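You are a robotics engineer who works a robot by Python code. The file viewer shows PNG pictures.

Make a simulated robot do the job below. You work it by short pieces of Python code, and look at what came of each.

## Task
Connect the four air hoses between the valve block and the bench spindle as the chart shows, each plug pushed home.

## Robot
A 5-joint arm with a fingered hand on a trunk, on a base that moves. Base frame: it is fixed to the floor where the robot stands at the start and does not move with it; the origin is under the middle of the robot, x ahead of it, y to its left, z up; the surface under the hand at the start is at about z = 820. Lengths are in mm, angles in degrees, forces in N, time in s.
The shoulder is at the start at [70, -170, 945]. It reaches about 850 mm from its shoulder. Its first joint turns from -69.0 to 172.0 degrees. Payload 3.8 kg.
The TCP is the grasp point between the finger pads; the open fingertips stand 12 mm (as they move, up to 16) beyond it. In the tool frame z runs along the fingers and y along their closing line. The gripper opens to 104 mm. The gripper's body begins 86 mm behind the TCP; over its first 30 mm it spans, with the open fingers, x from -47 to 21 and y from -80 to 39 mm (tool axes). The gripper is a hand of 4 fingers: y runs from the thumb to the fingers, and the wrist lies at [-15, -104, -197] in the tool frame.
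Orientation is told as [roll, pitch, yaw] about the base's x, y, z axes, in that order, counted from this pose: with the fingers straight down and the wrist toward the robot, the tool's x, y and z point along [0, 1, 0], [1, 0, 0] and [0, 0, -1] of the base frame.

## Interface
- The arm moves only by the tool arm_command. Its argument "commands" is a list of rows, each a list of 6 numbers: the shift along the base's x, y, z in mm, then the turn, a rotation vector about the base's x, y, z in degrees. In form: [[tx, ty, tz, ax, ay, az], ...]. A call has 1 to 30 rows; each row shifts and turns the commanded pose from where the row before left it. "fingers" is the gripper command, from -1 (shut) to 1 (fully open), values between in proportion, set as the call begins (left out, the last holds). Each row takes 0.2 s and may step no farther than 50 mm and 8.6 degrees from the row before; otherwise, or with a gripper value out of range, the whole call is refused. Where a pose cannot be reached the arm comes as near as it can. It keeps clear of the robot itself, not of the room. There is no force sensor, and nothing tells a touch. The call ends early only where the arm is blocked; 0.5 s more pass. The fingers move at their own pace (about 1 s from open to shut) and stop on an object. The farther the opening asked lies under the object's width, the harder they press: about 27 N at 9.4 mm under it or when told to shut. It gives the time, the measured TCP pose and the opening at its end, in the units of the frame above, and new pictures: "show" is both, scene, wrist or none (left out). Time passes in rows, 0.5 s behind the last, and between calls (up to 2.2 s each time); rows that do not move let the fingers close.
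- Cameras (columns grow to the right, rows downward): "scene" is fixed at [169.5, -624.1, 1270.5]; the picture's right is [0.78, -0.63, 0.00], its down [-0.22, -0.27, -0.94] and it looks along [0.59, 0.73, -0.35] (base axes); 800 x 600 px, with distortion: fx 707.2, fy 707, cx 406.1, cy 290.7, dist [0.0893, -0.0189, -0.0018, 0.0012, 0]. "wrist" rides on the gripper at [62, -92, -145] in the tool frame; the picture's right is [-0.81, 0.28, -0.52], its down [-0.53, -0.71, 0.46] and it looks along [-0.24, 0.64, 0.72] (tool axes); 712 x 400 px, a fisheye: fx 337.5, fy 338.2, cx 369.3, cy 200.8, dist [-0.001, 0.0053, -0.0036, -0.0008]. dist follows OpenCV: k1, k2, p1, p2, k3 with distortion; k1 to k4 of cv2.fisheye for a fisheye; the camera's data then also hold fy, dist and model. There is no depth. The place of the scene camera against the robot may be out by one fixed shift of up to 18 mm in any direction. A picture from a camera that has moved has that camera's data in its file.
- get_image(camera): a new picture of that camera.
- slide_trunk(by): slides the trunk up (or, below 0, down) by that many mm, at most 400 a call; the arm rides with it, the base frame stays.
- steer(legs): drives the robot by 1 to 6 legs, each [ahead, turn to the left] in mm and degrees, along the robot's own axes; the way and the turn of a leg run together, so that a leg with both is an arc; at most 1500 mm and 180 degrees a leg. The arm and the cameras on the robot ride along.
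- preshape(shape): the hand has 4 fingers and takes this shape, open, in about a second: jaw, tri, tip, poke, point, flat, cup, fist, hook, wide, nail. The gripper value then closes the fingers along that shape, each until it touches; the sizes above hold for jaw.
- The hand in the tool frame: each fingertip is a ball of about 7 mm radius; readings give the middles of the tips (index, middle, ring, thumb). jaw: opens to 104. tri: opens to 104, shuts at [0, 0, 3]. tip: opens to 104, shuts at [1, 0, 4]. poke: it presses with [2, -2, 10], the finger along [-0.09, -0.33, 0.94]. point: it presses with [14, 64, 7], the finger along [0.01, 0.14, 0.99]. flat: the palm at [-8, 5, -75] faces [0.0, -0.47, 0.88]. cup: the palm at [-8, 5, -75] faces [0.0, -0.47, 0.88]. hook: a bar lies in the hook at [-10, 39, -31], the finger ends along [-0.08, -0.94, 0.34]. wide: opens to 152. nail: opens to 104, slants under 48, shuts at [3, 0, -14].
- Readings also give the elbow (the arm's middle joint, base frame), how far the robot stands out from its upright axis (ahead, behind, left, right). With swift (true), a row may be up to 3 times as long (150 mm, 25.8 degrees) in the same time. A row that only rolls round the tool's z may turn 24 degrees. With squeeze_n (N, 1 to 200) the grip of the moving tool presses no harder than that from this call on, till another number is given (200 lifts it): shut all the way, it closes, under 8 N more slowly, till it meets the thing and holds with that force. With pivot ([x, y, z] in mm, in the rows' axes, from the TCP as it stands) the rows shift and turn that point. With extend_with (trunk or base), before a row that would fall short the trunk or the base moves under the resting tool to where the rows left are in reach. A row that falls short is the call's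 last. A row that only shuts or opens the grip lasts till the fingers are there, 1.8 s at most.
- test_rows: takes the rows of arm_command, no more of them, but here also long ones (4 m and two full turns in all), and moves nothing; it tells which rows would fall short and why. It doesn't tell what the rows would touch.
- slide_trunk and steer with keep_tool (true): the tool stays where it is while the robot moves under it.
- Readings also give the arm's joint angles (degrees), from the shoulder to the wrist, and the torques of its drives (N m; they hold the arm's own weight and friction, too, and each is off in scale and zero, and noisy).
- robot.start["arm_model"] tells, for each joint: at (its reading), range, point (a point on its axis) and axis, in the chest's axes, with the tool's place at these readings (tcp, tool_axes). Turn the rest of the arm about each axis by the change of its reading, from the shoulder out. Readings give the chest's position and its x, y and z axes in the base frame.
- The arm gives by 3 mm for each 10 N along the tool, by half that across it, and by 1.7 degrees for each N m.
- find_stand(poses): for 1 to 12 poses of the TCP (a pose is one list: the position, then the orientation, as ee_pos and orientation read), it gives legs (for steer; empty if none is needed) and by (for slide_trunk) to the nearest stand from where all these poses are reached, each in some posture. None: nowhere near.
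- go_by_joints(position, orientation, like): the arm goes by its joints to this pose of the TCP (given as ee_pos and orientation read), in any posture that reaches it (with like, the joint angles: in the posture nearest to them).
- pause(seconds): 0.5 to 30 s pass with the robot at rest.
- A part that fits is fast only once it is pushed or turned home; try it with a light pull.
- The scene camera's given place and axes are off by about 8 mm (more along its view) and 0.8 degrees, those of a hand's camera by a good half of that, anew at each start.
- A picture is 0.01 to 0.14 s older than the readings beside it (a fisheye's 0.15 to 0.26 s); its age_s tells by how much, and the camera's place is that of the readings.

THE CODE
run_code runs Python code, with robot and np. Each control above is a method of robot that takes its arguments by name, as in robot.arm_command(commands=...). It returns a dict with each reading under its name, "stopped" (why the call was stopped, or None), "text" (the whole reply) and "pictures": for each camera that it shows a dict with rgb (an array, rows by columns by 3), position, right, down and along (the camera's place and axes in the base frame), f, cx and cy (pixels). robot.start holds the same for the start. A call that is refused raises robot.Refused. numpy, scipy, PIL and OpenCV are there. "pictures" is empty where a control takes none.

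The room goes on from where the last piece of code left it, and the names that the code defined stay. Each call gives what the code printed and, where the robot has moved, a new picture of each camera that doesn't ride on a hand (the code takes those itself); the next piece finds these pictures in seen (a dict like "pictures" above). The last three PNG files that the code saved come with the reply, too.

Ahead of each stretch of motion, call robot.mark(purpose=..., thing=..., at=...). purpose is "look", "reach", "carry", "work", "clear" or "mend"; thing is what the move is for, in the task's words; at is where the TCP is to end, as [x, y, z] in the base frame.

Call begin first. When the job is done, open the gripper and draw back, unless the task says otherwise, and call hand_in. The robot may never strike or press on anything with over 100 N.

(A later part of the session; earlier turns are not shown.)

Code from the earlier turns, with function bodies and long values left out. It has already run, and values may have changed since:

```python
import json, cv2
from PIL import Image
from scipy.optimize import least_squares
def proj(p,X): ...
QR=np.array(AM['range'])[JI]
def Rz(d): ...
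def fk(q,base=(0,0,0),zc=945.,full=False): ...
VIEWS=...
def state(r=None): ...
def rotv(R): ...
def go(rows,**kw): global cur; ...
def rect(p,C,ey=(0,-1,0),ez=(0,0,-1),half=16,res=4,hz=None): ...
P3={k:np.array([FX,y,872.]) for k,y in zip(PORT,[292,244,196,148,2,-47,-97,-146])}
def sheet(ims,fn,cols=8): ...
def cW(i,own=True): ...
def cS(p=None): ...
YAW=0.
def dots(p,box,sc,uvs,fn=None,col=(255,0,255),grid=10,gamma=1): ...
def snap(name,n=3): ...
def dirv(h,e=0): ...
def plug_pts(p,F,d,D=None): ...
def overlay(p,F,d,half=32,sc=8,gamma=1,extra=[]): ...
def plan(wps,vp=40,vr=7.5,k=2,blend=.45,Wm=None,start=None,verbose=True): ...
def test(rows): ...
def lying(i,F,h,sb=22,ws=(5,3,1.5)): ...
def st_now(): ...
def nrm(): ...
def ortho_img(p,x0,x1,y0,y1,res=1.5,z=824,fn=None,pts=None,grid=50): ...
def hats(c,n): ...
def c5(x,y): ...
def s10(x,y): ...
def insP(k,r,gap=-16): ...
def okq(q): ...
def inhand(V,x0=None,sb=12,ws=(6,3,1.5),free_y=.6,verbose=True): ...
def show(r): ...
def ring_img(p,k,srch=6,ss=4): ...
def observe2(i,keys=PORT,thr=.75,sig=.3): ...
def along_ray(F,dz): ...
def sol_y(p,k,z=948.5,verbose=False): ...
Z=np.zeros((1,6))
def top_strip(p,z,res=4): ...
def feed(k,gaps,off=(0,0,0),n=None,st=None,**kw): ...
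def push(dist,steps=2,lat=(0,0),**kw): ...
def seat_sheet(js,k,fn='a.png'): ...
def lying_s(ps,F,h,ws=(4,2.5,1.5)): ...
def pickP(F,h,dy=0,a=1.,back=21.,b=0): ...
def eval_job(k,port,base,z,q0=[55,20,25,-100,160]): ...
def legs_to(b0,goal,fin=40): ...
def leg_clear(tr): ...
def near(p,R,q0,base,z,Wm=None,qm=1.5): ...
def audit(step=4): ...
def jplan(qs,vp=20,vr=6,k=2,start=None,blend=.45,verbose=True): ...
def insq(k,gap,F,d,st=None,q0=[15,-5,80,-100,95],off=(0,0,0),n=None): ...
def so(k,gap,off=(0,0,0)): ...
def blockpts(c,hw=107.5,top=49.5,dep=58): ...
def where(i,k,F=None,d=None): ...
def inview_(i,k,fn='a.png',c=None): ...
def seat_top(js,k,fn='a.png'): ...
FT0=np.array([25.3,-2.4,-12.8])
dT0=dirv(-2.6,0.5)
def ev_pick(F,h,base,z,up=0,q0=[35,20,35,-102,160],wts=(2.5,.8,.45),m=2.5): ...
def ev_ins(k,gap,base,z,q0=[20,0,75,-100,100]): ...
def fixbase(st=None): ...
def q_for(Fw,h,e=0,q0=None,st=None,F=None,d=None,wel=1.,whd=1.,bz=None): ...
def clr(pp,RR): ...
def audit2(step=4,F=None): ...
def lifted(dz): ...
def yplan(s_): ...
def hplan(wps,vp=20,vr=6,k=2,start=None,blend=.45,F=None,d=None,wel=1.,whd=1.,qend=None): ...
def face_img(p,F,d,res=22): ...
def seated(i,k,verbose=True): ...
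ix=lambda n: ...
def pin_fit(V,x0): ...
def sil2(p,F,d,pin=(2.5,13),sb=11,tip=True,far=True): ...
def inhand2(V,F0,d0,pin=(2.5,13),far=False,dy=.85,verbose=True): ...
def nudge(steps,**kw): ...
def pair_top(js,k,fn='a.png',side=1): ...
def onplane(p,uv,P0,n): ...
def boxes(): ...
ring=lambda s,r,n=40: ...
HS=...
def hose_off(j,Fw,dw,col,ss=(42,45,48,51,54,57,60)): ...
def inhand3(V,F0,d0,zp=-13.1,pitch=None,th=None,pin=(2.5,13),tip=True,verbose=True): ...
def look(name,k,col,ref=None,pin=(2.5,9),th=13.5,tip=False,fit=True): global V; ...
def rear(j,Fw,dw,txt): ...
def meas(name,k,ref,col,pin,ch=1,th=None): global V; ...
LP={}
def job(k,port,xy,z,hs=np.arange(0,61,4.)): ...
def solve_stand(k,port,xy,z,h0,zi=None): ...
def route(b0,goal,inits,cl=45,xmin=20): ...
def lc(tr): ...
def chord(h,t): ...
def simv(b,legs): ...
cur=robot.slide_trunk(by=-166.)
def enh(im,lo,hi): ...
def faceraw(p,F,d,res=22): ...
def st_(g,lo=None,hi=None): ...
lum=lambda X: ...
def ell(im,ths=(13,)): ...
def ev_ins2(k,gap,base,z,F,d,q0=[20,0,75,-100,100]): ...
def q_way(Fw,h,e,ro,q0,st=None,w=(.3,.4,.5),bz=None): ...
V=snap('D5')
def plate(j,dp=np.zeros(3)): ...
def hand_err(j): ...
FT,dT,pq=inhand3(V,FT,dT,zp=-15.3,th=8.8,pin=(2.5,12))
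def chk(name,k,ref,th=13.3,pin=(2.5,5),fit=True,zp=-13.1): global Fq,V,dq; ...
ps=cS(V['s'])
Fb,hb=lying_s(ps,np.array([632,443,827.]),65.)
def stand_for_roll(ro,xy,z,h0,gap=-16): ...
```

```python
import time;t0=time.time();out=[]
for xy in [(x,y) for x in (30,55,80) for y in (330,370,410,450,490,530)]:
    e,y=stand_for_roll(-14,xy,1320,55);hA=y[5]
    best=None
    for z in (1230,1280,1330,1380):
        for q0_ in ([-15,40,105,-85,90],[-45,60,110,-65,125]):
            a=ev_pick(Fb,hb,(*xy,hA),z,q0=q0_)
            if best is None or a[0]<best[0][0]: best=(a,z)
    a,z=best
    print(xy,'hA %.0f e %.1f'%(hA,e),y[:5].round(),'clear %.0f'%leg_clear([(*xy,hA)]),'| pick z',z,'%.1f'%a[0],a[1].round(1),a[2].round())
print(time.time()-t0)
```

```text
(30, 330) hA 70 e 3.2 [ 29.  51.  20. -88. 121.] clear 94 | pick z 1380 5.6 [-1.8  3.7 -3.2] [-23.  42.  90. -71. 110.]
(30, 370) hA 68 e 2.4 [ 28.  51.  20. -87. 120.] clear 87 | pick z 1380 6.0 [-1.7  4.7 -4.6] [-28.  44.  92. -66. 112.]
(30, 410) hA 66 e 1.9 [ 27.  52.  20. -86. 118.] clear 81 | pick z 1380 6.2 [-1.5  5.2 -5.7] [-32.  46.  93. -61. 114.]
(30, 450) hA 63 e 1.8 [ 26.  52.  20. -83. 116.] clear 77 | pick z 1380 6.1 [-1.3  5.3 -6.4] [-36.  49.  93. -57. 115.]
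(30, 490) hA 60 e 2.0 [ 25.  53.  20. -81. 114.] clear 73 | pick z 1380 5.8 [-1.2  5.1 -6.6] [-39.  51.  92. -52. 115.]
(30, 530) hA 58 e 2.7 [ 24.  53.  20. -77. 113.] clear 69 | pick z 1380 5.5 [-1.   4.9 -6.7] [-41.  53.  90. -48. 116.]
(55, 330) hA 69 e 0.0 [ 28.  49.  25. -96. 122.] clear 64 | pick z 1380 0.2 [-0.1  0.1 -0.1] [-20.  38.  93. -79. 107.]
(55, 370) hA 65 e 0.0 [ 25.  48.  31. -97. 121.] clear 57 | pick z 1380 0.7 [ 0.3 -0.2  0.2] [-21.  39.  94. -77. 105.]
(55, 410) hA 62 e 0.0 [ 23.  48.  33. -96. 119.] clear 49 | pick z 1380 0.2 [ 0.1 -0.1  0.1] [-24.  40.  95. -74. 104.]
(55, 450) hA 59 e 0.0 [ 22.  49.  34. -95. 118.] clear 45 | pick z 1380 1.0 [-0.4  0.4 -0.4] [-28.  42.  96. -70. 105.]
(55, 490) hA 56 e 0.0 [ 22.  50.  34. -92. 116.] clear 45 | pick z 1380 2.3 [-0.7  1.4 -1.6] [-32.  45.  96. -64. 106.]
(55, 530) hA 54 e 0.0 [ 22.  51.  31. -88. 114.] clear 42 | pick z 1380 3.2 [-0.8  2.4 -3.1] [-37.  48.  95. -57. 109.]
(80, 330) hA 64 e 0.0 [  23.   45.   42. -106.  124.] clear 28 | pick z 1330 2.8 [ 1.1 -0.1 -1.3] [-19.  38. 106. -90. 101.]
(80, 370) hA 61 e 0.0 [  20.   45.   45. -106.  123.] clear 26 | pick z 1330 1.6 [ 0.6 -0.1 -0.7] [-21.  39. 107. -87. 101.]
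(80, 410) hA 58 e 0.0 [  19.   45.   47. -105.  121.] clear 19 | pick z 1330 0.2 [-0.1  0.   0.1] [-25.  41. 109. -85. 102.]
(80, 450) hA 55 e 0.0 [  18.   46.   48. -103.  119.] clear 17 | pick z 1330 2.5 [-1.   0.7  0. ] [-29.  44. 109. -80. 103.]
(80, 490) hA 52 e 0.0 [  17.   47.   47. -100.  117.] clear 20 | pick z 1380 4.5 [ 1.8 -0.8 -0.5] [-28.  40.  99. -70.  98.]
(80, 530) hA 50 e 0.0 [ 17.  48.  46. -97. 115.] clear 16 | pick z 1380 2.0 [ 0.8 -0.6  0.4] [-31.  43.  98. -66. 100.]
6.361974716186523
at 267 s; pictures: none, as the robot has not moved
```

```python
def full_eval(b,z,verbose=True):
    best=min((ev_pick(Fb,hb,b,z,q0=q0_) for q0_ in ([-20,40,100,-80,100],[-40,50,98,-62,112])),key=lambda a:a[0]);a=best
    pp,RR=fk(a[2],b,z);d1=RR.T@dirv(hb);F1=np.array([3,-1.3,-13.1])+23*d1
    c=ev_ins2('A',26,b,z,F1,d1,[10,48,50,-100,122]);c1=ev_ins2('A',-16,b,z,F1,d1,c[2]);c2=ev_ins2('A',-26,b,z,F1,d1,c1[2])
    print(np.round(b),z,'pick %.1f'%a[0],a[1].round(1),a[2].round(),'| A err %.1f/%.1f/%.1f roll %.0f/%.0f/%.0f'%(c[0],c1[0],c2[0],c[1],c1[1],c2[1]),c[2].round(),c1[2].round(),'clear %.0f'%leg_clear([b]))
for xy,hs in [((60,520),(53,56)),((60,490),(55,58)),((60,460),(57,60)),((70,500),(53,56)),((70,470),(55,58)),((60,420),(60,63))]:
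    for h in hs:
        for z in (1320,1350): full_eval((*xy,h),z)
```

```text
[ 60 520  53] 1320 pick 7.2 [-0.9  6.6 -9.8] [-49.  64. 108. -55. 123.] | A err 0.0/0.0/0.0 roll -22/-17/-16 [ -4.  50.  68. -99. 121.] [  5.  51.  55. -90. 116.] clear 36
[ 60 520  53] 1350 pick 5.4 [-1.2  4.6 -5.6] [-40.  53. 102. -58. 112.] | A err 0.0/0.0/0.0 roll -19/-13/-12 [  1.  47.  58. -95. 122.] [ 12.  48.  43. -85. 116.] clear 36
[ 60 520  56] 1320 pick 6.2 [-0.5  5.5 -9.4] [-55.  68. 108. -55. 132.] | A err 0.0/0.0/0.0 roll -26/-21/-20 [  -6.   51.   64. -100.  122.] [  3.  52.  52. -91. 117.] clear 39
[ 60 520  56] 1350 pick 5.2 [-0.8  4.5 -6.6] [-46.  56. 102. -56. 120.] | A err 0.0/0.0/0.0 roll -22/-17/-15 [ -2.  48.  56. -95. 123.] [  9.  49.  42. -85. 117.] clear 39
[ 60 490  55] 1320 pick 7.8 [-1.1  7.2 -9.8] [-46.  61. 109. -59. 121.] | A err 0.0/0.0/0.0 roll -21/-17/-16 [  -4.   50.   69. -101.  123.] [  5.  50.  57. -93. 118.] clear 36
[ 60 490  55] 1350 pick 5.3 [-1.4  4.2 -4.6] [-37.  50. 103. -63. 111.] | A err 0.0/0.0/0.0 roll -19/-14/-12 [  3.  47.  58. -98. 123.] [ 13.  47.  43. -87. 118.] clear 36
[ 60 490  58] 1320 pick 7.1 [ -0.7   6.4 -10.2] [-53.  65. 109. -57. 130.] | A err 0.0/0.0/0.0 roll -26/-21/-20 [  -6.   51.   66. -102.  123.] [  2.  51.  54. -93. 118.] clear 39
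[ 60 490  58] 1350 pick 5.5 [-1.   4.8 -6.6] [-43.  54. 103. -60. 118.] | A err 0.0/0.0/0.0 roll -23/-17/-16 [ -1.  48.  57. -98. 125.] [  9.  49.  43. -87. 119.] clear 39
[ 60 460  57] 1320 pick 8.3 [-1.5  7.7 -9.2] [-43.  57. 109. -62. 119.] | A err 0.0/0.0/0.0 roll -21/-17/-16 [  -3.   49.   69. -104.  124.] [  5.  50.  57. -95. 120.] clear 39
[ 60 460  57] 1350 pick 4.8 [-1.5  3.4 -3.1] [-33.  47. 103. -69. 109.] | A err 0.0/0.0/0.0 roll -19/-13/-12 [   5.   46.   56. -100.  124.] [ 15.  47.  41. -90. 119.] clear 39
[ 60 460  60] 1320 pick 7.9 [ -0.9   7.2 -10.6] [-49.  62. 109. -60. 128.] | A err 0.0/0.0/0.0 roll -25/-21/-20 [  -6.   50.   67. -104.  124.] [  2.  51.  56. -95. 120.] clear 43
[ 60 460  60] 1350 pick 5.7 [-1.2  5.  -6.3] [-40.  52. 104. -63. 117.] | A err 0.0/0.0/0.0 roll -22/-17/-16 [  -0.   47.   57. -100.  126.] [  9.  48.  43. -89. 121.] clear 43
[ 70 500  53] 1320 pick 7.0 [-1.2  6.4 -8.1] [-44.  58. 110. -61. 118.] | A err 0.0/0.0/0.0 roll -21/-17/-16 [  -3.   49.   71. -103.  123.] [  5.  49.  59. -95. 118.] clear 25
[ 70 500  53] 1350 pick 3.8 [-1.2  2.5 -2.5] [-35.  48. 104. -67. 107.] | A err 0.0/0.0/0.0 roll -18/-13/-11 [  4.  46.  58. -99. 123.] [ 14.  47.  44. -89. 117.] clear 25
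[ 70 500  56] 1320 pick 6.5 [-0.8  5.9 -9. ] [-51.  63. 110. -59. 126.] | A err 0.0/0.0/0.0 roll -25/-21/-19 [  -6.   50.   68. -104.  123.] [  2.  51.  57. -95. 119.] clear 28
[ 70 500  56] 1350 pick 4.4 [-1.   3.7 -5. ] [-42.  52. 105. -62. 115.] | A err 0.0/0.0/0.0 roll -22/-17/-15 [ -1.  47.  59. -99. 124.] [  9.  48.  45. -89. 119.] clear 28
[ 70 470  55] 1320 pick 7.2 [-1.6  6.4 -6.9] [-40.  54. 111. -66. 115.] | A err 0.0/0.0/0.0 roll -20/-17/-15 [  -2.   48.   70. -105.  124.] [  6.  49.  59. -97. 120.] clear 30
[ 70 470  55] 1350 pick 2.8 [-1.   1.4 -1.1] [-31.  45. 104. -73. 105.] | A err 0.0/0.0/0.0 roll -18/-13/-11 [   7.   45.   56. -102.  124.] [ 17.  46.  41. -92. 118.] clear 30
[ 70 470  58] 1320 pick 7.1 [-1.   6.5 -9.1] [-47.  60. 111. -63. 124.] | A err 0.0/0.0/0.0 roll -25/-21/-19 [  -6.   49.   69. -106.  125.] [  2.  50.  58. -97. 120.] clear 30
[ 70 470  58] 1350 pick 4.4 [-1.1  3.5 -4.3] [-38.  50. 105. -67. 113.] | A err 0.0/0.0/0.0 roll -22/-17/-15 [   1.   46.   58. -102.  126.] [ 10.  47.  45. -92. 121.] clear 30
[ 60 420  60] 1320 pick 8.5 [-1.9  7.8 -7.6] [-38.  53. 110. -68. 117.] | A err 0.0/0.0/0.0 roll -21/-17/-16 [  -1.   48.   68. -107.  126.] [  7.  49.  56. -98. 122.] clear 41
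[ 60 420  60] 1350 pick 3.9 [-1.4  2.1 -1.6] [-29.  44. 103. -75. 107.] | A err 0.0/0.0/0.0 roll -19/-13/-11 [   8.   45.   53. -103.  126.] [ 19.  46.  37. -92. 120.] clear 41
[ 60 420  63] 1320 pick 8.8 [ -1.2   8.2 -10.8] [-46.  59. 110. -64. 125.] | A err 0.0/0.0/0.0 roll -25/-21/-20 [  -5.   49.   68. -107.  126.] [  2.  50.  56. -98. 122.] clear 47
[ 60 420  63] 1350 pick 5.9 [-1.4  5.  -5.7] [-37.  49. 104. -68. 116.] | A err 0.0/0.0/0.0 roll -23/-18/-16 [   2.   46.   56. -102.  127.] [ 11.  48.  42. -92. 123.] clear 47
at 267 s; pictures: none, as the robot has not moved
```

```python
for b in [(60,510,57),(60,490,58),(65,480,58),(60,460,60),(60,490,60)]:
    for z in (1368,1385): full_eval(b,z)
b0=cur['robot x, y, heading']
for goal in [(60,510,57),(60,490,58.5),(55,490,59),(60,460,60)]:
    res=[]
    for a in np.arange(0,-101,-10):
        for t1 in np.arange(0,31,5):
            t2=goal[2]-b0[2]-t1;r_=np.array(goal[:2])-b0[:2]-a*chord(b0[2],t1);de=np.linalg.solve(np.c_[chord(b0[2]+t1,t2),chord(goal[2],0)],r_)
            L=[[a,t1],[de[0],t2],[de[1],0]];c=lc(simv(b0,L)).min();res.append((-round(min(c,30)),round(np.abs([a,*de]).sum()),c,np.round(L).tolist()))
    res.sort();print(goal,res[:3])
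    t=goal[2]-b0[2];de=np.linalg.solve(np.c_[chord(b0[2],t),chord(goal[2],0)],np.array(goal[:2])-b0[:2]);L=[[de[0],t],[de[1],0]];print('   two legs',np.round(L).tolist(),lc(simv(b0,L)).min())
```

```text
[ 60 510  57] 1368 pick 3.9 [-0.8  3.2 -4.5] [-41.  51.  99. -59. 114.] | A err 0.0/0.0/0.0 roll -21/-14/-12 [  2.  47.  50. -93. 124.] [ 14.  48.  32. -80. 117.] clear 39
[ 60 510  57] 1385 pick 2.1 [-0.6  1.6 -2.2] [-36.  47.  95. -60. 110.] | A err 0.0/0.3/2.2 roll -19/-10/-9 [  7.  45.  41. -88. 123.] [ 23.  47.  18. -71. 115.] clear 39
[ 60 490  58] 1368 pick 3.8 [-0.9  3.1 -4. ] [-38.  49.  99. -62. 113.] | A err 0.0/0.0/0.0 roll -21/-14/-12 [  3.  46.  50. -94. 124.] [ 15.  47.  33. -82. 118.] clear 39
[ 60 490  58] 1385 pick 1.8 [-0.5  1.2 -1.6] [-34.  45.  96. -63. 109.] | A err 0.0/0.3/2.2 roll -18/-10/-9 [  8.  45.  41. -90. 124.] [ 24.  47.  18. -73. 116.] clear 39
[ 65 480  58] 1368 pick 3.0 [-0.8  2.3 -2.8] [-36.  47. 100. -65. 111.] | A err 0.0/0.0/0.0 roll -20/-14/-12 [  4.  45.  50. -96. 125.] [ 16.  47.  33. -84. 119.] clear 36
[ 65 480  58] 1385 pick 0.6 [-0.2  0.4 -0.5] [-32.  44.  96. -67. 107.] | A err 0.0/0.0/1.9 roll -18/-9/-8 [  9.  44.  41. -92. 124.] [ 25.  46.  18. -75. 117.] clear 36
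[ 60 460  60] 1368 pick 3.7 [-1.   2.8 -3.5] [-35.  47. 100. -66. 112.] | A err 0.0/0.0/0.0 roll -21/-14/-12 [  5.  46.  49. -96. 126.] [ 16.  47.  32. -84. 120.] clear 43
[ 60 460  60] 1385 pick 1.3 [-0.4  0.8 -1. ] [-31.  43.  96. -67. 108.] | A err 0.0/0.5/2.3 roll -18/-10/-9 [ 10.  44.  40. -92. 125.] [ 24.  46.  18. -75. 118.] clear 43
[ 60 490  60] 1368 pick 4.1 [-0.8  3.5 -5. ] [-42.  51.  99. -60. 118.] | A err 0.0/0.0/0.0 roll -23/-17/-14 [  1.  47.  49. -94. 125.] [ 13.  48.  32. -82. 119.] clear 43
[ 60 490  60] 1385 pick 2.4 [-0.6  1.9 -2.7] [-38.  47.  96. -61. 113.] | A err 0.0/0.1/1.9 roll -21/-12/-11 [  6.  45.  41. -90. 125.] [ 21.  48.  18. -73. 117.] clear 43
(60, 510, 57) [(-14, 89, np.float64(13.854378062557505), [[-50.0, 30.0], [-7.0, 20.0], [-32.0, 0.0]]), (-13, 88, np.float64(12.786378994670562), [[-20.0, 15.0], [-55.0, 35.0], [-14.0, 0.0]]), (-13, 88, np.float64(13.04336066762272), [[-10.0, 10.0], [-67.0, 40.0], [-11.0, 0.0]])]
   two legs [[-72.0, 50.0], [-16.0, 0.0]] 12.856928201037238
(60, 490, 58.5) [(-1, 102, np.float64(1.1671043787716826), [[0.0, 5.0], [-55.0, 46.0], [-47.0, 0.0]]), (-1, 103, np.float64(1.1656758914303964), [[0.0, 0.0], [-50.0, 51.0], [-52.0, 0.0]]), (0, 101, np.float64(-0.04450888689865451), [[0.0, 10.0], [-61.0, 41.0], [-40.0, 0.0]])]
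   two legs [[-50.0, 51.0], [-52.0, 0.0]] 1.1656758914303964
(55, 490, 59) [(-7, 106, np.float64(6.539258180227531), [[0.0, 5.0], [-68.0, 47.0], [-38.0, 0.0]]), (-7, 107, np.float64(6.774397380391142), [[-40.0, 30.0], [-13.0, 22.0], [-54.0, 0.0]]), (-6, 105, np.float64(5.597588047759066), [[-10.0, 15.0], [-62.0, 37.0], [-33.0, 0.0]])]
   two legs [[-62.0, 52.0], [-45.0, 0.0]] 6.4499199477323375
(60, 460, 60) [(13, 123, np.float64(-13.380254948244271), [[0.0, 15.0], [-27.0, 38.0], [-97.0, 0.0]]), (13, 124, np.float64(-13.31869155196381), [[0.0, 10.0], [-24.0, 43.0], [-100.0, 0.0]]), (13, 124, np.float64(-12.626021659335038), [[0.0, 0.0], [-20.0, 53.0], [-104.0, 0.0]])]
   two legs [[-20.0, 53.0], [-104.0, 0.0]] -12.626021659335038
at 267 s; pictures: none, as the robot has not moved
```

```python
def full_eval(b,z,zi):
    a=min((ev_pick(Fb,hb,b,z,q0=q0_) for q0_ in ([-20,40,100,-80,100],[-40,50,98,-62,112])),key=lambda a:a[0])
    pp,RR=fk(a[2],b,z);d1=RR.T@dirv(hb);F1=np.array([3,-1.3,-13.1])+23*d1
    c=ev_ins2('A',26,b,zi,F1,d1,[10,48,50,-100,122]);c1=ev_ins2('A',-16,b,zi,F1,d1,c[2]);c2=ev_ins2('A',-26,b,zi,F1,d1,c1[2])
    print('  ',np.round(b),z,zi,'pick %.1f'%a[0],a[1].round(1),a[2].round(),'| A err %.1f/%.1f/%.1f roll %.0f/%.0f/%.0f'%(c[0],c1[0],c2[0],c[1],c1[1],c2[1]),c[2].round(),c1[2].round(),'clear %.0f'%leg_clear([b]))
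for L in ([[-72,25],[-12,23]],[[-72,25],[-12,26]],[[-66,22],[-20,28]],[[-70,28],[-25,22]]):
    tr=simv(b0,L);print(L,'clear %.0f'%lc(tr).min())
    for z,zi in ((1385,1335),(1400,1335),(1400,1315)): full_eval(tuple(tr[-1]),z,zi)
```

```text
[[-72, 25], [-12, 23]] clear 39
   [ 52. 528.  55.] 1385 1335 pick 3.1 [-0.8  2.3 -3.1] [-37.  48.  93. -56. 110.] | A err 0.0/0.0/0.0 roll -23/-16/-14 [  3.  49.  52. -97. 121.] [ 15.  50.  36. -85. 115.] clear 47
   [ 52. 528.  55.] 1400 1335 pick 1.3 [-0.4  0.9 -1.2] [-33.  45.  90. -57. 106.] | A err 0.0/0.0/0.0 roll -22/-15/-12 [  6.  49.  49. -97. 121.] [ 19.  50.  31. -84. 114.] clear 47
   [ 52. 528.  55.] 1400 1315 pick 1.3 [-0.4  0.9 -1.2] [-33.  45.  90. -57. 106.] | A err 0.0/0.0/0.0 roll -25/-17/-15 [   4.   50.   53. -101.  120.] [ 16.  51.  37. -90. 114.] clear 47
[[-72, 25], [-12, 26]] clear 38
   [ 53. 528.  58.] 1385 1335 pick 3.2 [-0.6  2.6 -4. ] [-42.  51.  93. -54. 116.] | A err 0.0/0.0/0.0 roll -27/-20/-17 [ -0.  50.  51. -97. 123.] [ 12.  51.  34. -85. 117.] clear 47
   [ 53. 528.  58.] 1400 1335 pick 1.9 [-0.4  1.5 -2.3] [-38.  47.  90. -55. 112.] | A err 0.0/0.0/0.0 roll -26/-19/-16 [  2.  50.  48. -97. 123.] [ 15.  51.  31. -84. 116.] clear 47
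   [ 53. 528.  58.] 1400 1315 pick 1.9 [-0.4  1.5 -2.3] [-38.  47.  90. -55. 112.] | A err 0.0/0.0/0.0 roll -29/-21/-19 [   0.   51.   52. -101.  122.] [ 12.  53.  37. -89. 116.] clear 47
[[-66, 22], [-20, 28]] clear 37
   [ 51. 527.  57.] 1385 1335 pick 3.3 [-0.7  2.7 -3.9] [-40.  50.  93. -55. 114.] | A err 0.0/0.0/0.0 roll -25/-18/-16 [  1.  50.  51. -97. 122.] [ 13.  51.  35. -85. 116.] clear 48
   [ 51. 527.  57.] 1400 1335 pick 1.9 [-0.5  1.4 -2. ] [-36.  46.  90. -55. 110.] | A err 0.0/0.0/0.0 roll -25/-17/-14 [  3.  50.  48. -97. 122.] [ 16.  51.  31. -84. 115.] clear 48
   [ 51. 527.  57.] 1400 1315 pick 1.9 [-0.5  1.4 -2. ] [-36.  46.  90. -55. 110.] | A err 0.0/0.0/0.0 roll -27/-20/-17 [   2.   51.   53. -101.  122.] [ 13.  52.  37. -89. 115.] clear 48
[[-70, 28], [-25, 22]] clear 39
   [ 46. 518.  57.] 1385 1335 pick 3.7 [-0.9  3.  -4.1] [-38.  49.  93. -55. 112.] | A err 0.0/0.0/0.0 roll -24/-17/-14 [  2.  50.  51. -96. 122.] [ 14.  51.  34. -84. 115.] clear 55
   [ 46. 518.  57.] 1400 1335 pick 2.2 [-0.6  1.6 -2.2] [-34.  46.  89. -56. 109.] | A err 0.0/0.0/0.0 roll -24/-16/-12 [  5.  49.  48. -97. 121.] [ 18.  51.  30. -83. 114.] clear 55
   [ 46. 518.  57.] 1400 1315 pick 2.2 [-0.6  1.6 -2.2] [-34.  46.  89. -56. 109.] | A err 0.0/0.0/0.0 roll -26/-18/-16 [   3.   51.   52. -101.  121.] [ 15.  52.  36. -89. 115.] clear 55
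at 267 s; pictures: none, as the robot has not moved
```

```python
p,R,q,b,z=state();Fw=p+R@FT;d_=R@dT;hd=np.degrees(np.arctan2(d_[1],d_[0]));el=np.degrees(np.arcsin(d_[2]))
q1=q_for(Fw-14*R[:,2]-2*nrm(),hd,el);q2=q_for(Fw-34*R[:,2]-18*nrm()+[0,0,4],hd,el,q0=q1)
rows=jplan([q1,q2],vp=16,vr=7,k=1);audit2(8)
robot.mark(purpose='clear',thing='yellow hose plug in valve port D',at=(plan.last['dense'][-1][0]+[0,0,119]).round().tolist())
go(np.vstack([Z,rows]),fingers=-1+2*20/104,squeeze_n=12)
cur=robot.slide_trunk(by=119.);show(cur)
FT=FT0.copy();dT=dT0.copy()
V=snap('afterD');ps=cS(V['s']);u=proj(ps,P3['C']-15*nrm())
sheet([dots(ps,(u[0]-40,u[1]-24,u[0]+40,u[1]+26),16,[plug_pts(ps,P3[k],nrm()) for k in 'BCD'],gamma=.8)],'a.png',1)
Image.fromarray(V['p']['rgb']).resize((1424,800),Image.BICUBIC).save('b.png')
```

```text
q_for [ 43.   28.7  49.4 -85.9  78.5] err [ 0. -0. -0. -0. -0.]
q_for [ 38.5  30.6  60.8 -93.   79.1] err [ 0. -0. -0. -0. -0.]
rows 4
[781. 154. 855.] pin [819. 150. 873.] head -3 el 2 roll 15 [ 44.  28.  46. -83.  79.] low 849 (11, 'valve', 7)
[779. 152. 862.] pin [818. 148. 880.] head -3 el 2 roll 15 [ 43.  28.  47. -84.  79.] low 856 (13, 'valve', 7)
[774. 148. 874.] pin [813. 145. 891.] head -3 el 2 roll 14 [ 42.  29.  52. -87.  79.] low 869 (20, 'valve', 0)
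[765. 145. 886.] pin [804. 142. 903.] head -3 el 2 roll 13 [ 40.  30.  58. -91.  79.] low 882 (29, 'valve', 0)
[760. 144. 892.] pin [798. 142. 910.] head -3 el 2 roll 12 [ 38.  31.  61. -93.  79.] low 889 (34, 'valve', 0)
t 268.7 stop None p [754.8, 144.3, 891.0] o [4.9, 11.8, -88.1] w 20.3 tips [[3.0, 17.8, -13.2], [3.2, -17.3, -15.0]] 
 q [ 38.2  30.6  61.  -93.2  79.2] tau [13.02  8.51  5.29  0.08 -0.11] chest [129.3, 561.8, 1280.8] base [127.9, 561.0, 7.3]
 NOTE ["joints allow a turn about the tool's z of: [0.0, 0.0]"]
t 270.7 stop None p [754.7, 142.8, 1008.6] o [4.8, 12.0, -88.3] w 20.3 tips [[3.0, 17.8, -13.2], [3.2, -17.3, -15.0]] 
 q [ 38.4  30.6  60.8 -93.4  79.1] tau [13.56  8.55  5.78  0.   -0.14] chest [129.3, 561.1, 1399.2] base [127.9, 561.0, 7.3]
at 271 s; pictures: scene, a.png, b.png
```

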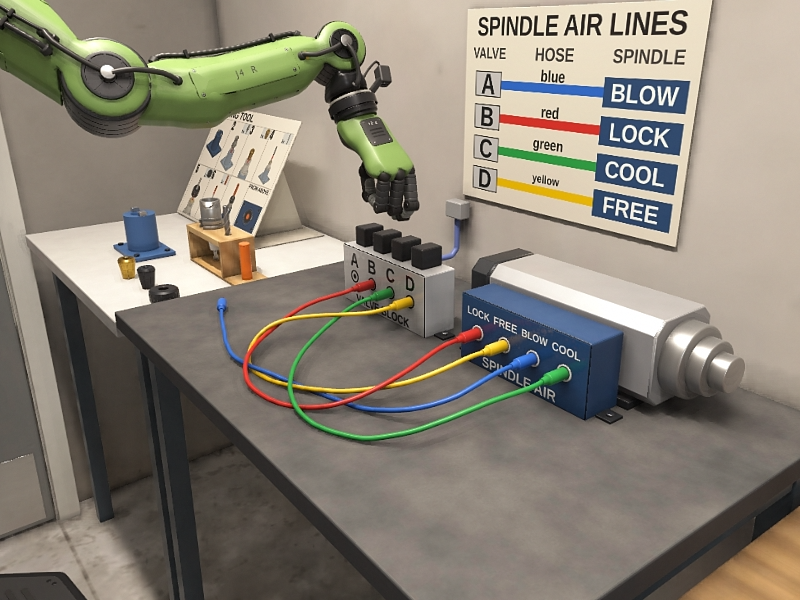

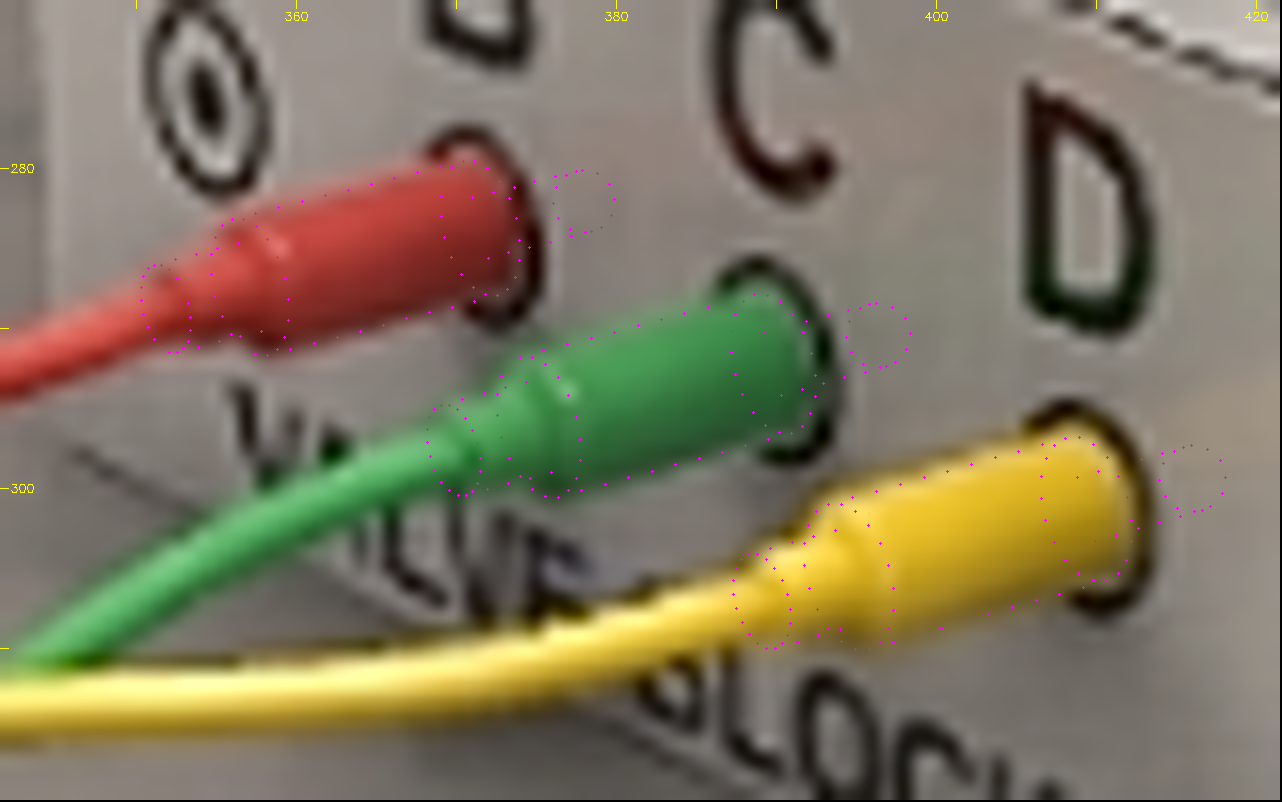

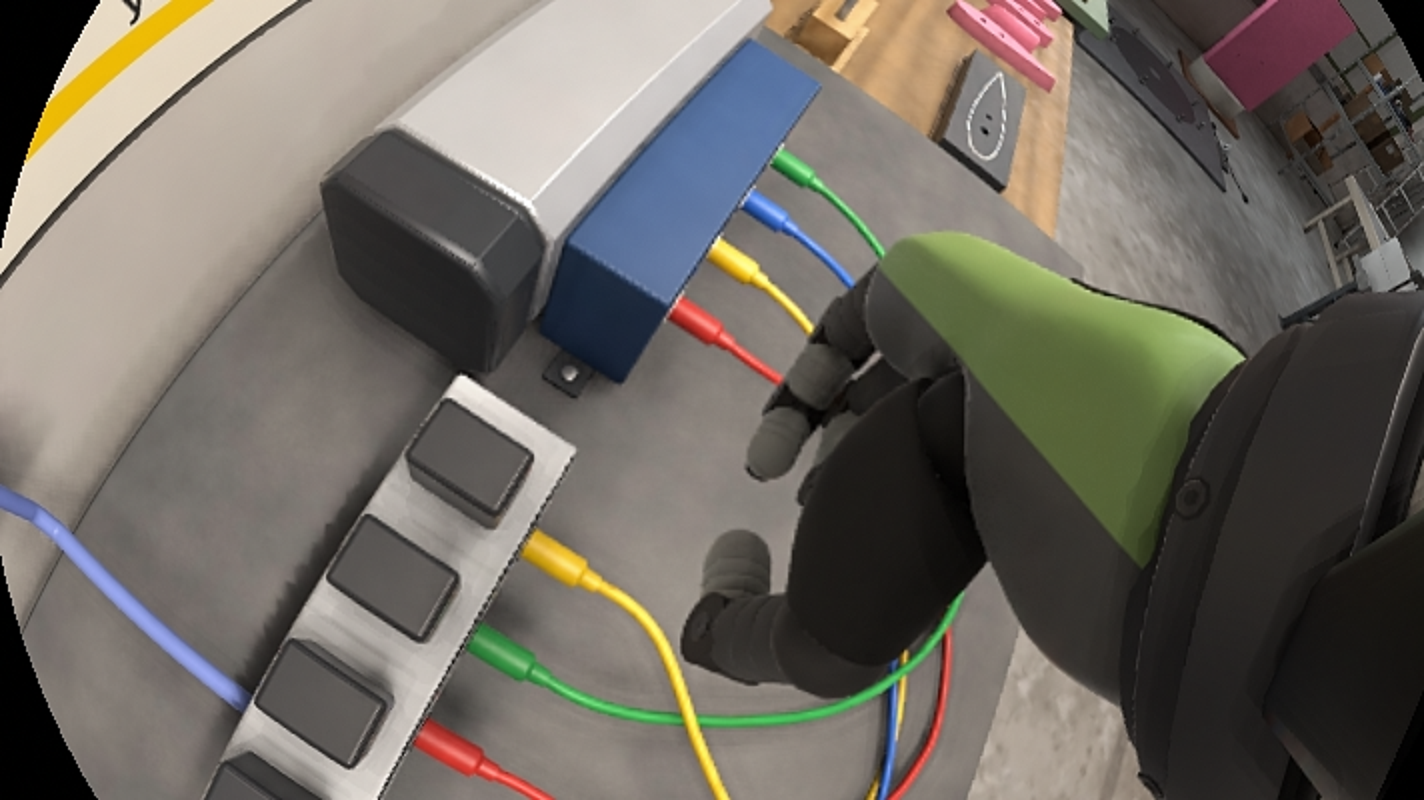

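```python
def topview(j,keys,fn=None):
    c=np.mean([P3[k] for k in keys],0);im=(255*(rect(cW(j),c-25*nrm(),ey=-Rz(YAW)[:,1],ez=-nrm(),half=25*len(keys),hz=30,res=8)/255.)**.7).astype(np.uint8).copy()
    for s_ in (28,38): Y=int((30-25+s_)*8);[cv2.line(im,(X,Y),(X+8,Y),(255,0,255),1) for X in range(0,im.shape[1],24)]
    return im
sheet([topview(-1,'BCD'),topview(-1,['LOCK','FREE','BLOW','COOL'])],'a.png',1)
BST=(53,528,57.);a=ev_pick(Fb,hb,BST,1399,up=75,q0=[-36,46,90,-56,110]);print(a);qT=a[2]
rows=jplan([qT],vp=38,vr=7.4);audit2(3);test(rows)
for bb_ in simv(cur['robot x, y, heading'],[[-72,25],[-12,25]])[::8]: print(bb_.round(),fk(qT,bb_,1399)[0].round(),fk(qT,bb_,1399,full=True)[2][2].round())
```

```text
(np.float64(5.8801774245612135), array([-0.44,  5.09, -9.1 ]), array([-57.62,  69.59, 105.53, -52.75, 135.57]))
rows 14
[ 755.  143. 1009.] pin [ 795.  143. 1025.] head 3 el 5 roll 12 [ 38.  31.  61. -93.  79.] low 1005 (80, 'sol', 0)
[662.  46. 947.] pin [701.  47. 965.] head -0 el 7 roll -1 [ 16.  40.  71. -84.  92.] low 952 (138, 'spb', 0)
[579.  -9. 926.] pin [618.  -3. 945.] head 4 el 9 roll -11 [ -6.  49.  81. -75. 105.] low 924 (207, 'sol', 37)
[512. -13. 916.] pin [549.  -1. 935.] head 14 el 9 roll -13 [-28.  58.  92. -65. 118.] low 912 (273, 'spb', 2)
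[437.  30. 896.] pin [473.  48. 913.] head 23 el 6 roll -6 [-50.  67. 102. -56. 131.] low 898 (338, 'spb', 4)
[406.  54. 888.] pin [442.  72. 905.] head 25 el 5 roll -1 [-58.  70. 106. -53. 136.] low 893 (365, 'spb', 4)
every row is in reach
fingertips at the last pose, as now bent (base frame): [[415.0, 40.0, 902.0], [393.0, 54.0, 936.0], [375.0, 51.0, 941.0], [400.0, 73.0, 904.0]]
[125. 561.   8.] [415.  61. 889.] [ 182.   76. 1311.]
[102. 555.  17.] [461. 103. 889.] [ 228.   84. 1311.]
[ 79. 547.  25.] [500. 151. 889.] [ 272.   99. 1311.]
[ 60. 537.  33.] [534. 206. 889.] [ 317.  121. 1311.]
[ 57. 534.  42.] [574. 276. 889.] [ 371.  161. 1311.]
[ 54. 531.  50.] [603. 350. 889.] [ 419.  207. 1311.]
at 271 s; pictures: scene, a.png
```

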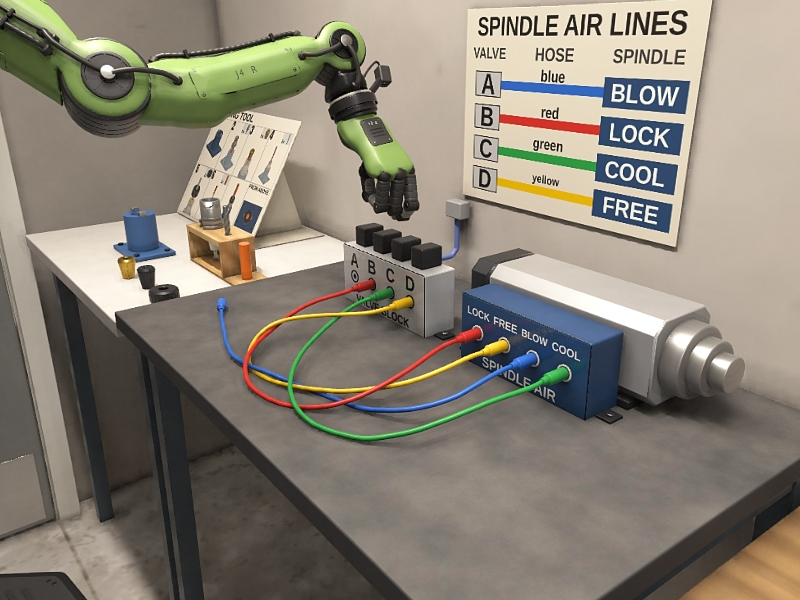

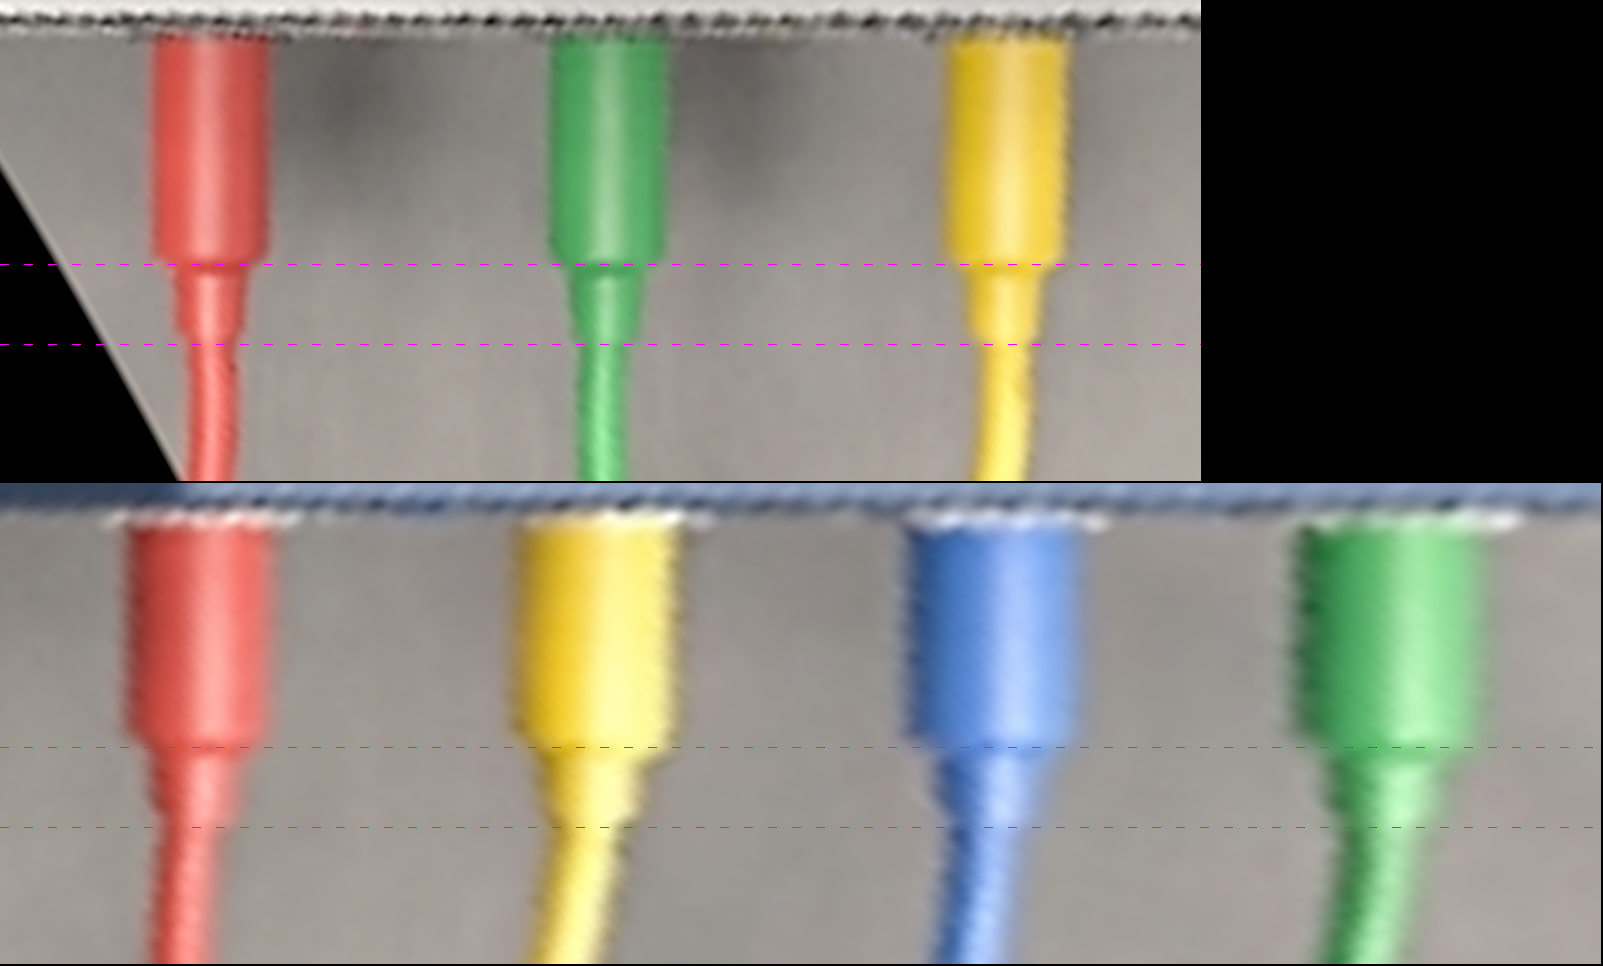

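```python
aP=ev_pick(Fb,hb,BST,1399,q0=[-36,46,90,-56,110]);qP=aP[2];pP,RP_=fk(qP,BST,1399);print(aP,pP)
def q_pos(pt,qref,base,z,Rref=None,wo=.15,wq=.12):
    def res(y):
        pp,RR=fk(y,base,z);return np.r_[(pp-pt)*2,(y-qref)*wq,(rotv(RR@Rref.T)*wo if Rref is not None else [])]
    lo,hi=QR[:,0]+3,QR[:,1]-3;lo[2]=20
    return least_squares(res,np.clip(qref,lo+.01,hi-.01),bounds=(lo,hi)).x
qT=q_pos(pP+[0,-12,80],qP,BST,1399,RP_);print(qT.round(1),rotv(fk(qT,BST,1399)[1]@RP_.T))
bb,zz=fixbase();p,R,q,_,_=state();pT=fk(qT,bb,zz)[0]
qm=q_pos((p+pT)/2+[0,0,10],(q+qT)/2,bb,zz);print(qm.round(1))
rows=jplan([qm,qT],vp=38,vr=7.4);audit2(4);test(rows)
for bb_ in simv(cur['robot x, y, heading'],[[-72,25],[-12,25]])[7::8]:
    pp,RR=fk(qT,bb_,1399);print(bb_.round(),pp.round(),'low',((pp+HS[:,:3]@RR.T)[:,2]-HS[:,3]).min().round())
```

```text
(np.float64(1.7551514618892203), array([-0.46,  1.29, -1.87]), array([-36.02,  46.34,  90.36, -55.9 , 109.83])) [619.12 414.25 814.13]
[-46.3  59.  107.1 -73.2 117.5] [-9.57 -4.61  2.29]
[ -6.3  44.6 101.3 -93.4  96.6]
rows 13
[ 755.  143. 1009.] pin [ 795.  143. 1025.] head 3 el 5 roll 12 [ 38.  31.  61. -93.  79.] low 1005 (80, 'sol', 0)
[704. 111. 983.] pin [ 744.  112. 1000.] head 3 el 5 roll 5 [ 26.  35.  72. -93.  84.] low 985 (110, 'sol', 1)
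[652.  93. 969.] pin [692.  97. 985.] head 4 el 4 roll -1 [ 13.  39.  84. -93.  89.] low 974 (152, 'spb', 2)
[571.  80. 950.] pin [611.  89. 965.] head 9 el 3 roll -7 [ -7.  45.  98. -91.  97.] low 950 (221, 'spb', 2)
[488.  60. 920.] pin [528.  73. 932.] head 14 el -1 roll -10 [-26.  52. 104. -83. 107.] low 918 (283, 'sol', 37)
[458.  53. 909.] pin [497.  67. 920.] head 16 el -2 roll -10 [-33.  54. 105. -80. 110.] low 908 (310, 'sol', 37)
[427.  48. 900.] pin [466.  64. 910.] head 18 el -4 roll -10 [-40.  57. 106. -77. 114.] low 899 (338, 'sol', 37)
[396.  46. 893.] pin [435.  63. 902.] head 20 el -6 roll -8 [-46.  59. 107. -73. 118.] low 893 (367, 'valve', 37)
[396.  46. 893.] pin [435.  63. 902.] head 20 el -6 roll -8 [-46.  59. 107. -73. 118.] low 893 (367, 'valve', 37)
every row is in reach
fingertips at the last pose, as now bent (base frame): [[405.0, 34.0, 909.0], [389.0, 56.0, 941.0], [372.0, 56.0, 949.0], [394.0, 68.0, 905.0]]
[104. 556.  16.] [446.  88. 894.] low 894.0
[ 82. 548.  24.] [488. 134. 894.] low 894.0
[ 61. 537.  32.] [522. 186. 894.] low 894.0
[ 57. 534.  41.] [565. 254. 894.] low 894.0
[ 55. 532.  49.] [598. 328. 894.] low 894.0
[ 52. 528.  57.] [619. 406. 894.] low 894.0
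at 271 s; pictures: scene
```

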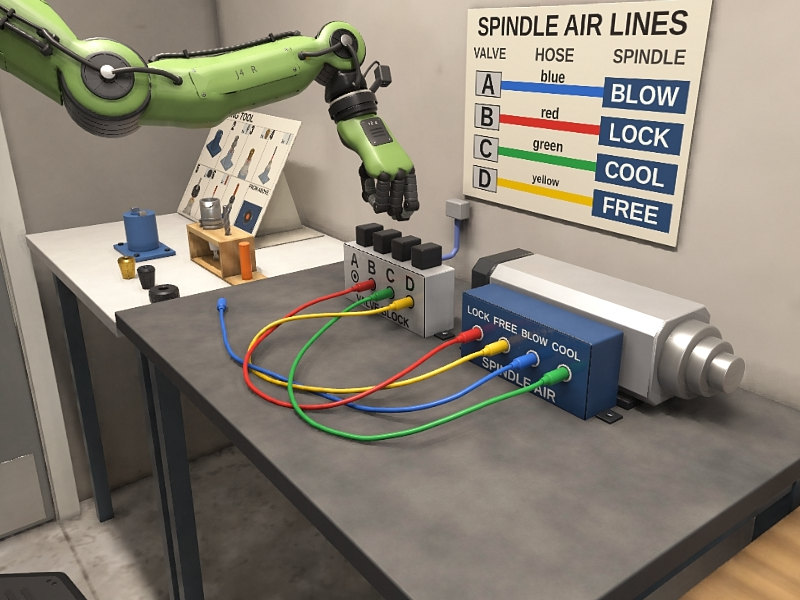

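```python
robot.mark(purpose='reach',thing='blue hose, valve-end plug',at=pP.round().tolist())
go(rows,fingers=-1+2*24/104)
cur=robot.steer(legs=[[-72.,25.],[-12.,25.]]);show(cur)
V=snap('hi_bL');Image.fromarray(V['p']['rgb']).resize((1424,800),Image.BICUBIC).save('b.png')
F,h=lying(-1,Fb,hb);print(F,h)
sheet([overlay(cW(-1),F,dirv(h),half=40,sc=9,gamma=.8)],'a.png',1)
bb,zz=fixbase(st_now());print(bb,zz);Fb,hb=F,h
for z in (zz,): 
    for zi in (1335,1315): full_eval(bb,z,zi)
```

```text
t 273.9 stop None p [395.7, 47.5, 894.2] o [-4.7, -8.3, -71.5] w 23.2 tips [[2.4, 19.2, -13.0], [1.4, -19.8, -15.9]] 
 q [-46.6  59.3 107.5 -73.3 117.9] tau [-0.64  8.98  2.39 -0.64 -0.16] chest [129.0, 561.3, 1399.2] base [127.9, 561.0, 7.3]
 NOTE ["joints allow a turn about the tool's z of: [0.0, 0.0]"]
t 277.1 stop None p [616.5, 398.1, 895.2] o [-4.8, -8.5, -22.1] w 23.2 tips [[2.4, 19.2, -13.0], [1.4, -19.8, -15.9]] 
 q [-46.5  59.2 107.5 -73.4 117.7] tau [-1.43  9.9   2.57 -0.49 -0.06] chest [51.7, 529.2, 1398.9] base [53.3, 534.0, 56.5]
fit [627.09 433.25  63.1 ] rms px 0.28
[627.09 433.25 827.  ] 63.0967348466339
(np.float64(52.28294260297794), np.float64(529.1767498930706), np.float64(56.36555017018976)) 1397.827174988326
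   [ 52. 529.  56.] 1397.827174988326 1335 pick 1.9 [-0.5  1.4 -2. ] [-36.  46.  91. -56. 110.] | A err 0.0/0.0/0.0 roll -24/-16/-13 [  4.  49.  49. -97. 121.] [ 16.  51.  32. -84. 115.] clear 47
   [ 52. 529.  56.] 1397.827174988326 1315 pick 1.9 [-0.5  1.4 -2. ] [-36.  46.  91. -56. 110.] | A err 0.0/0.0/0.0 roll -26/-19/-17 [   2.   51.   54. -101.  121.] [ 14.  52.  38. -90. 115.] clear 47
at 277 s; pictures: scene, b.png, a.png
```

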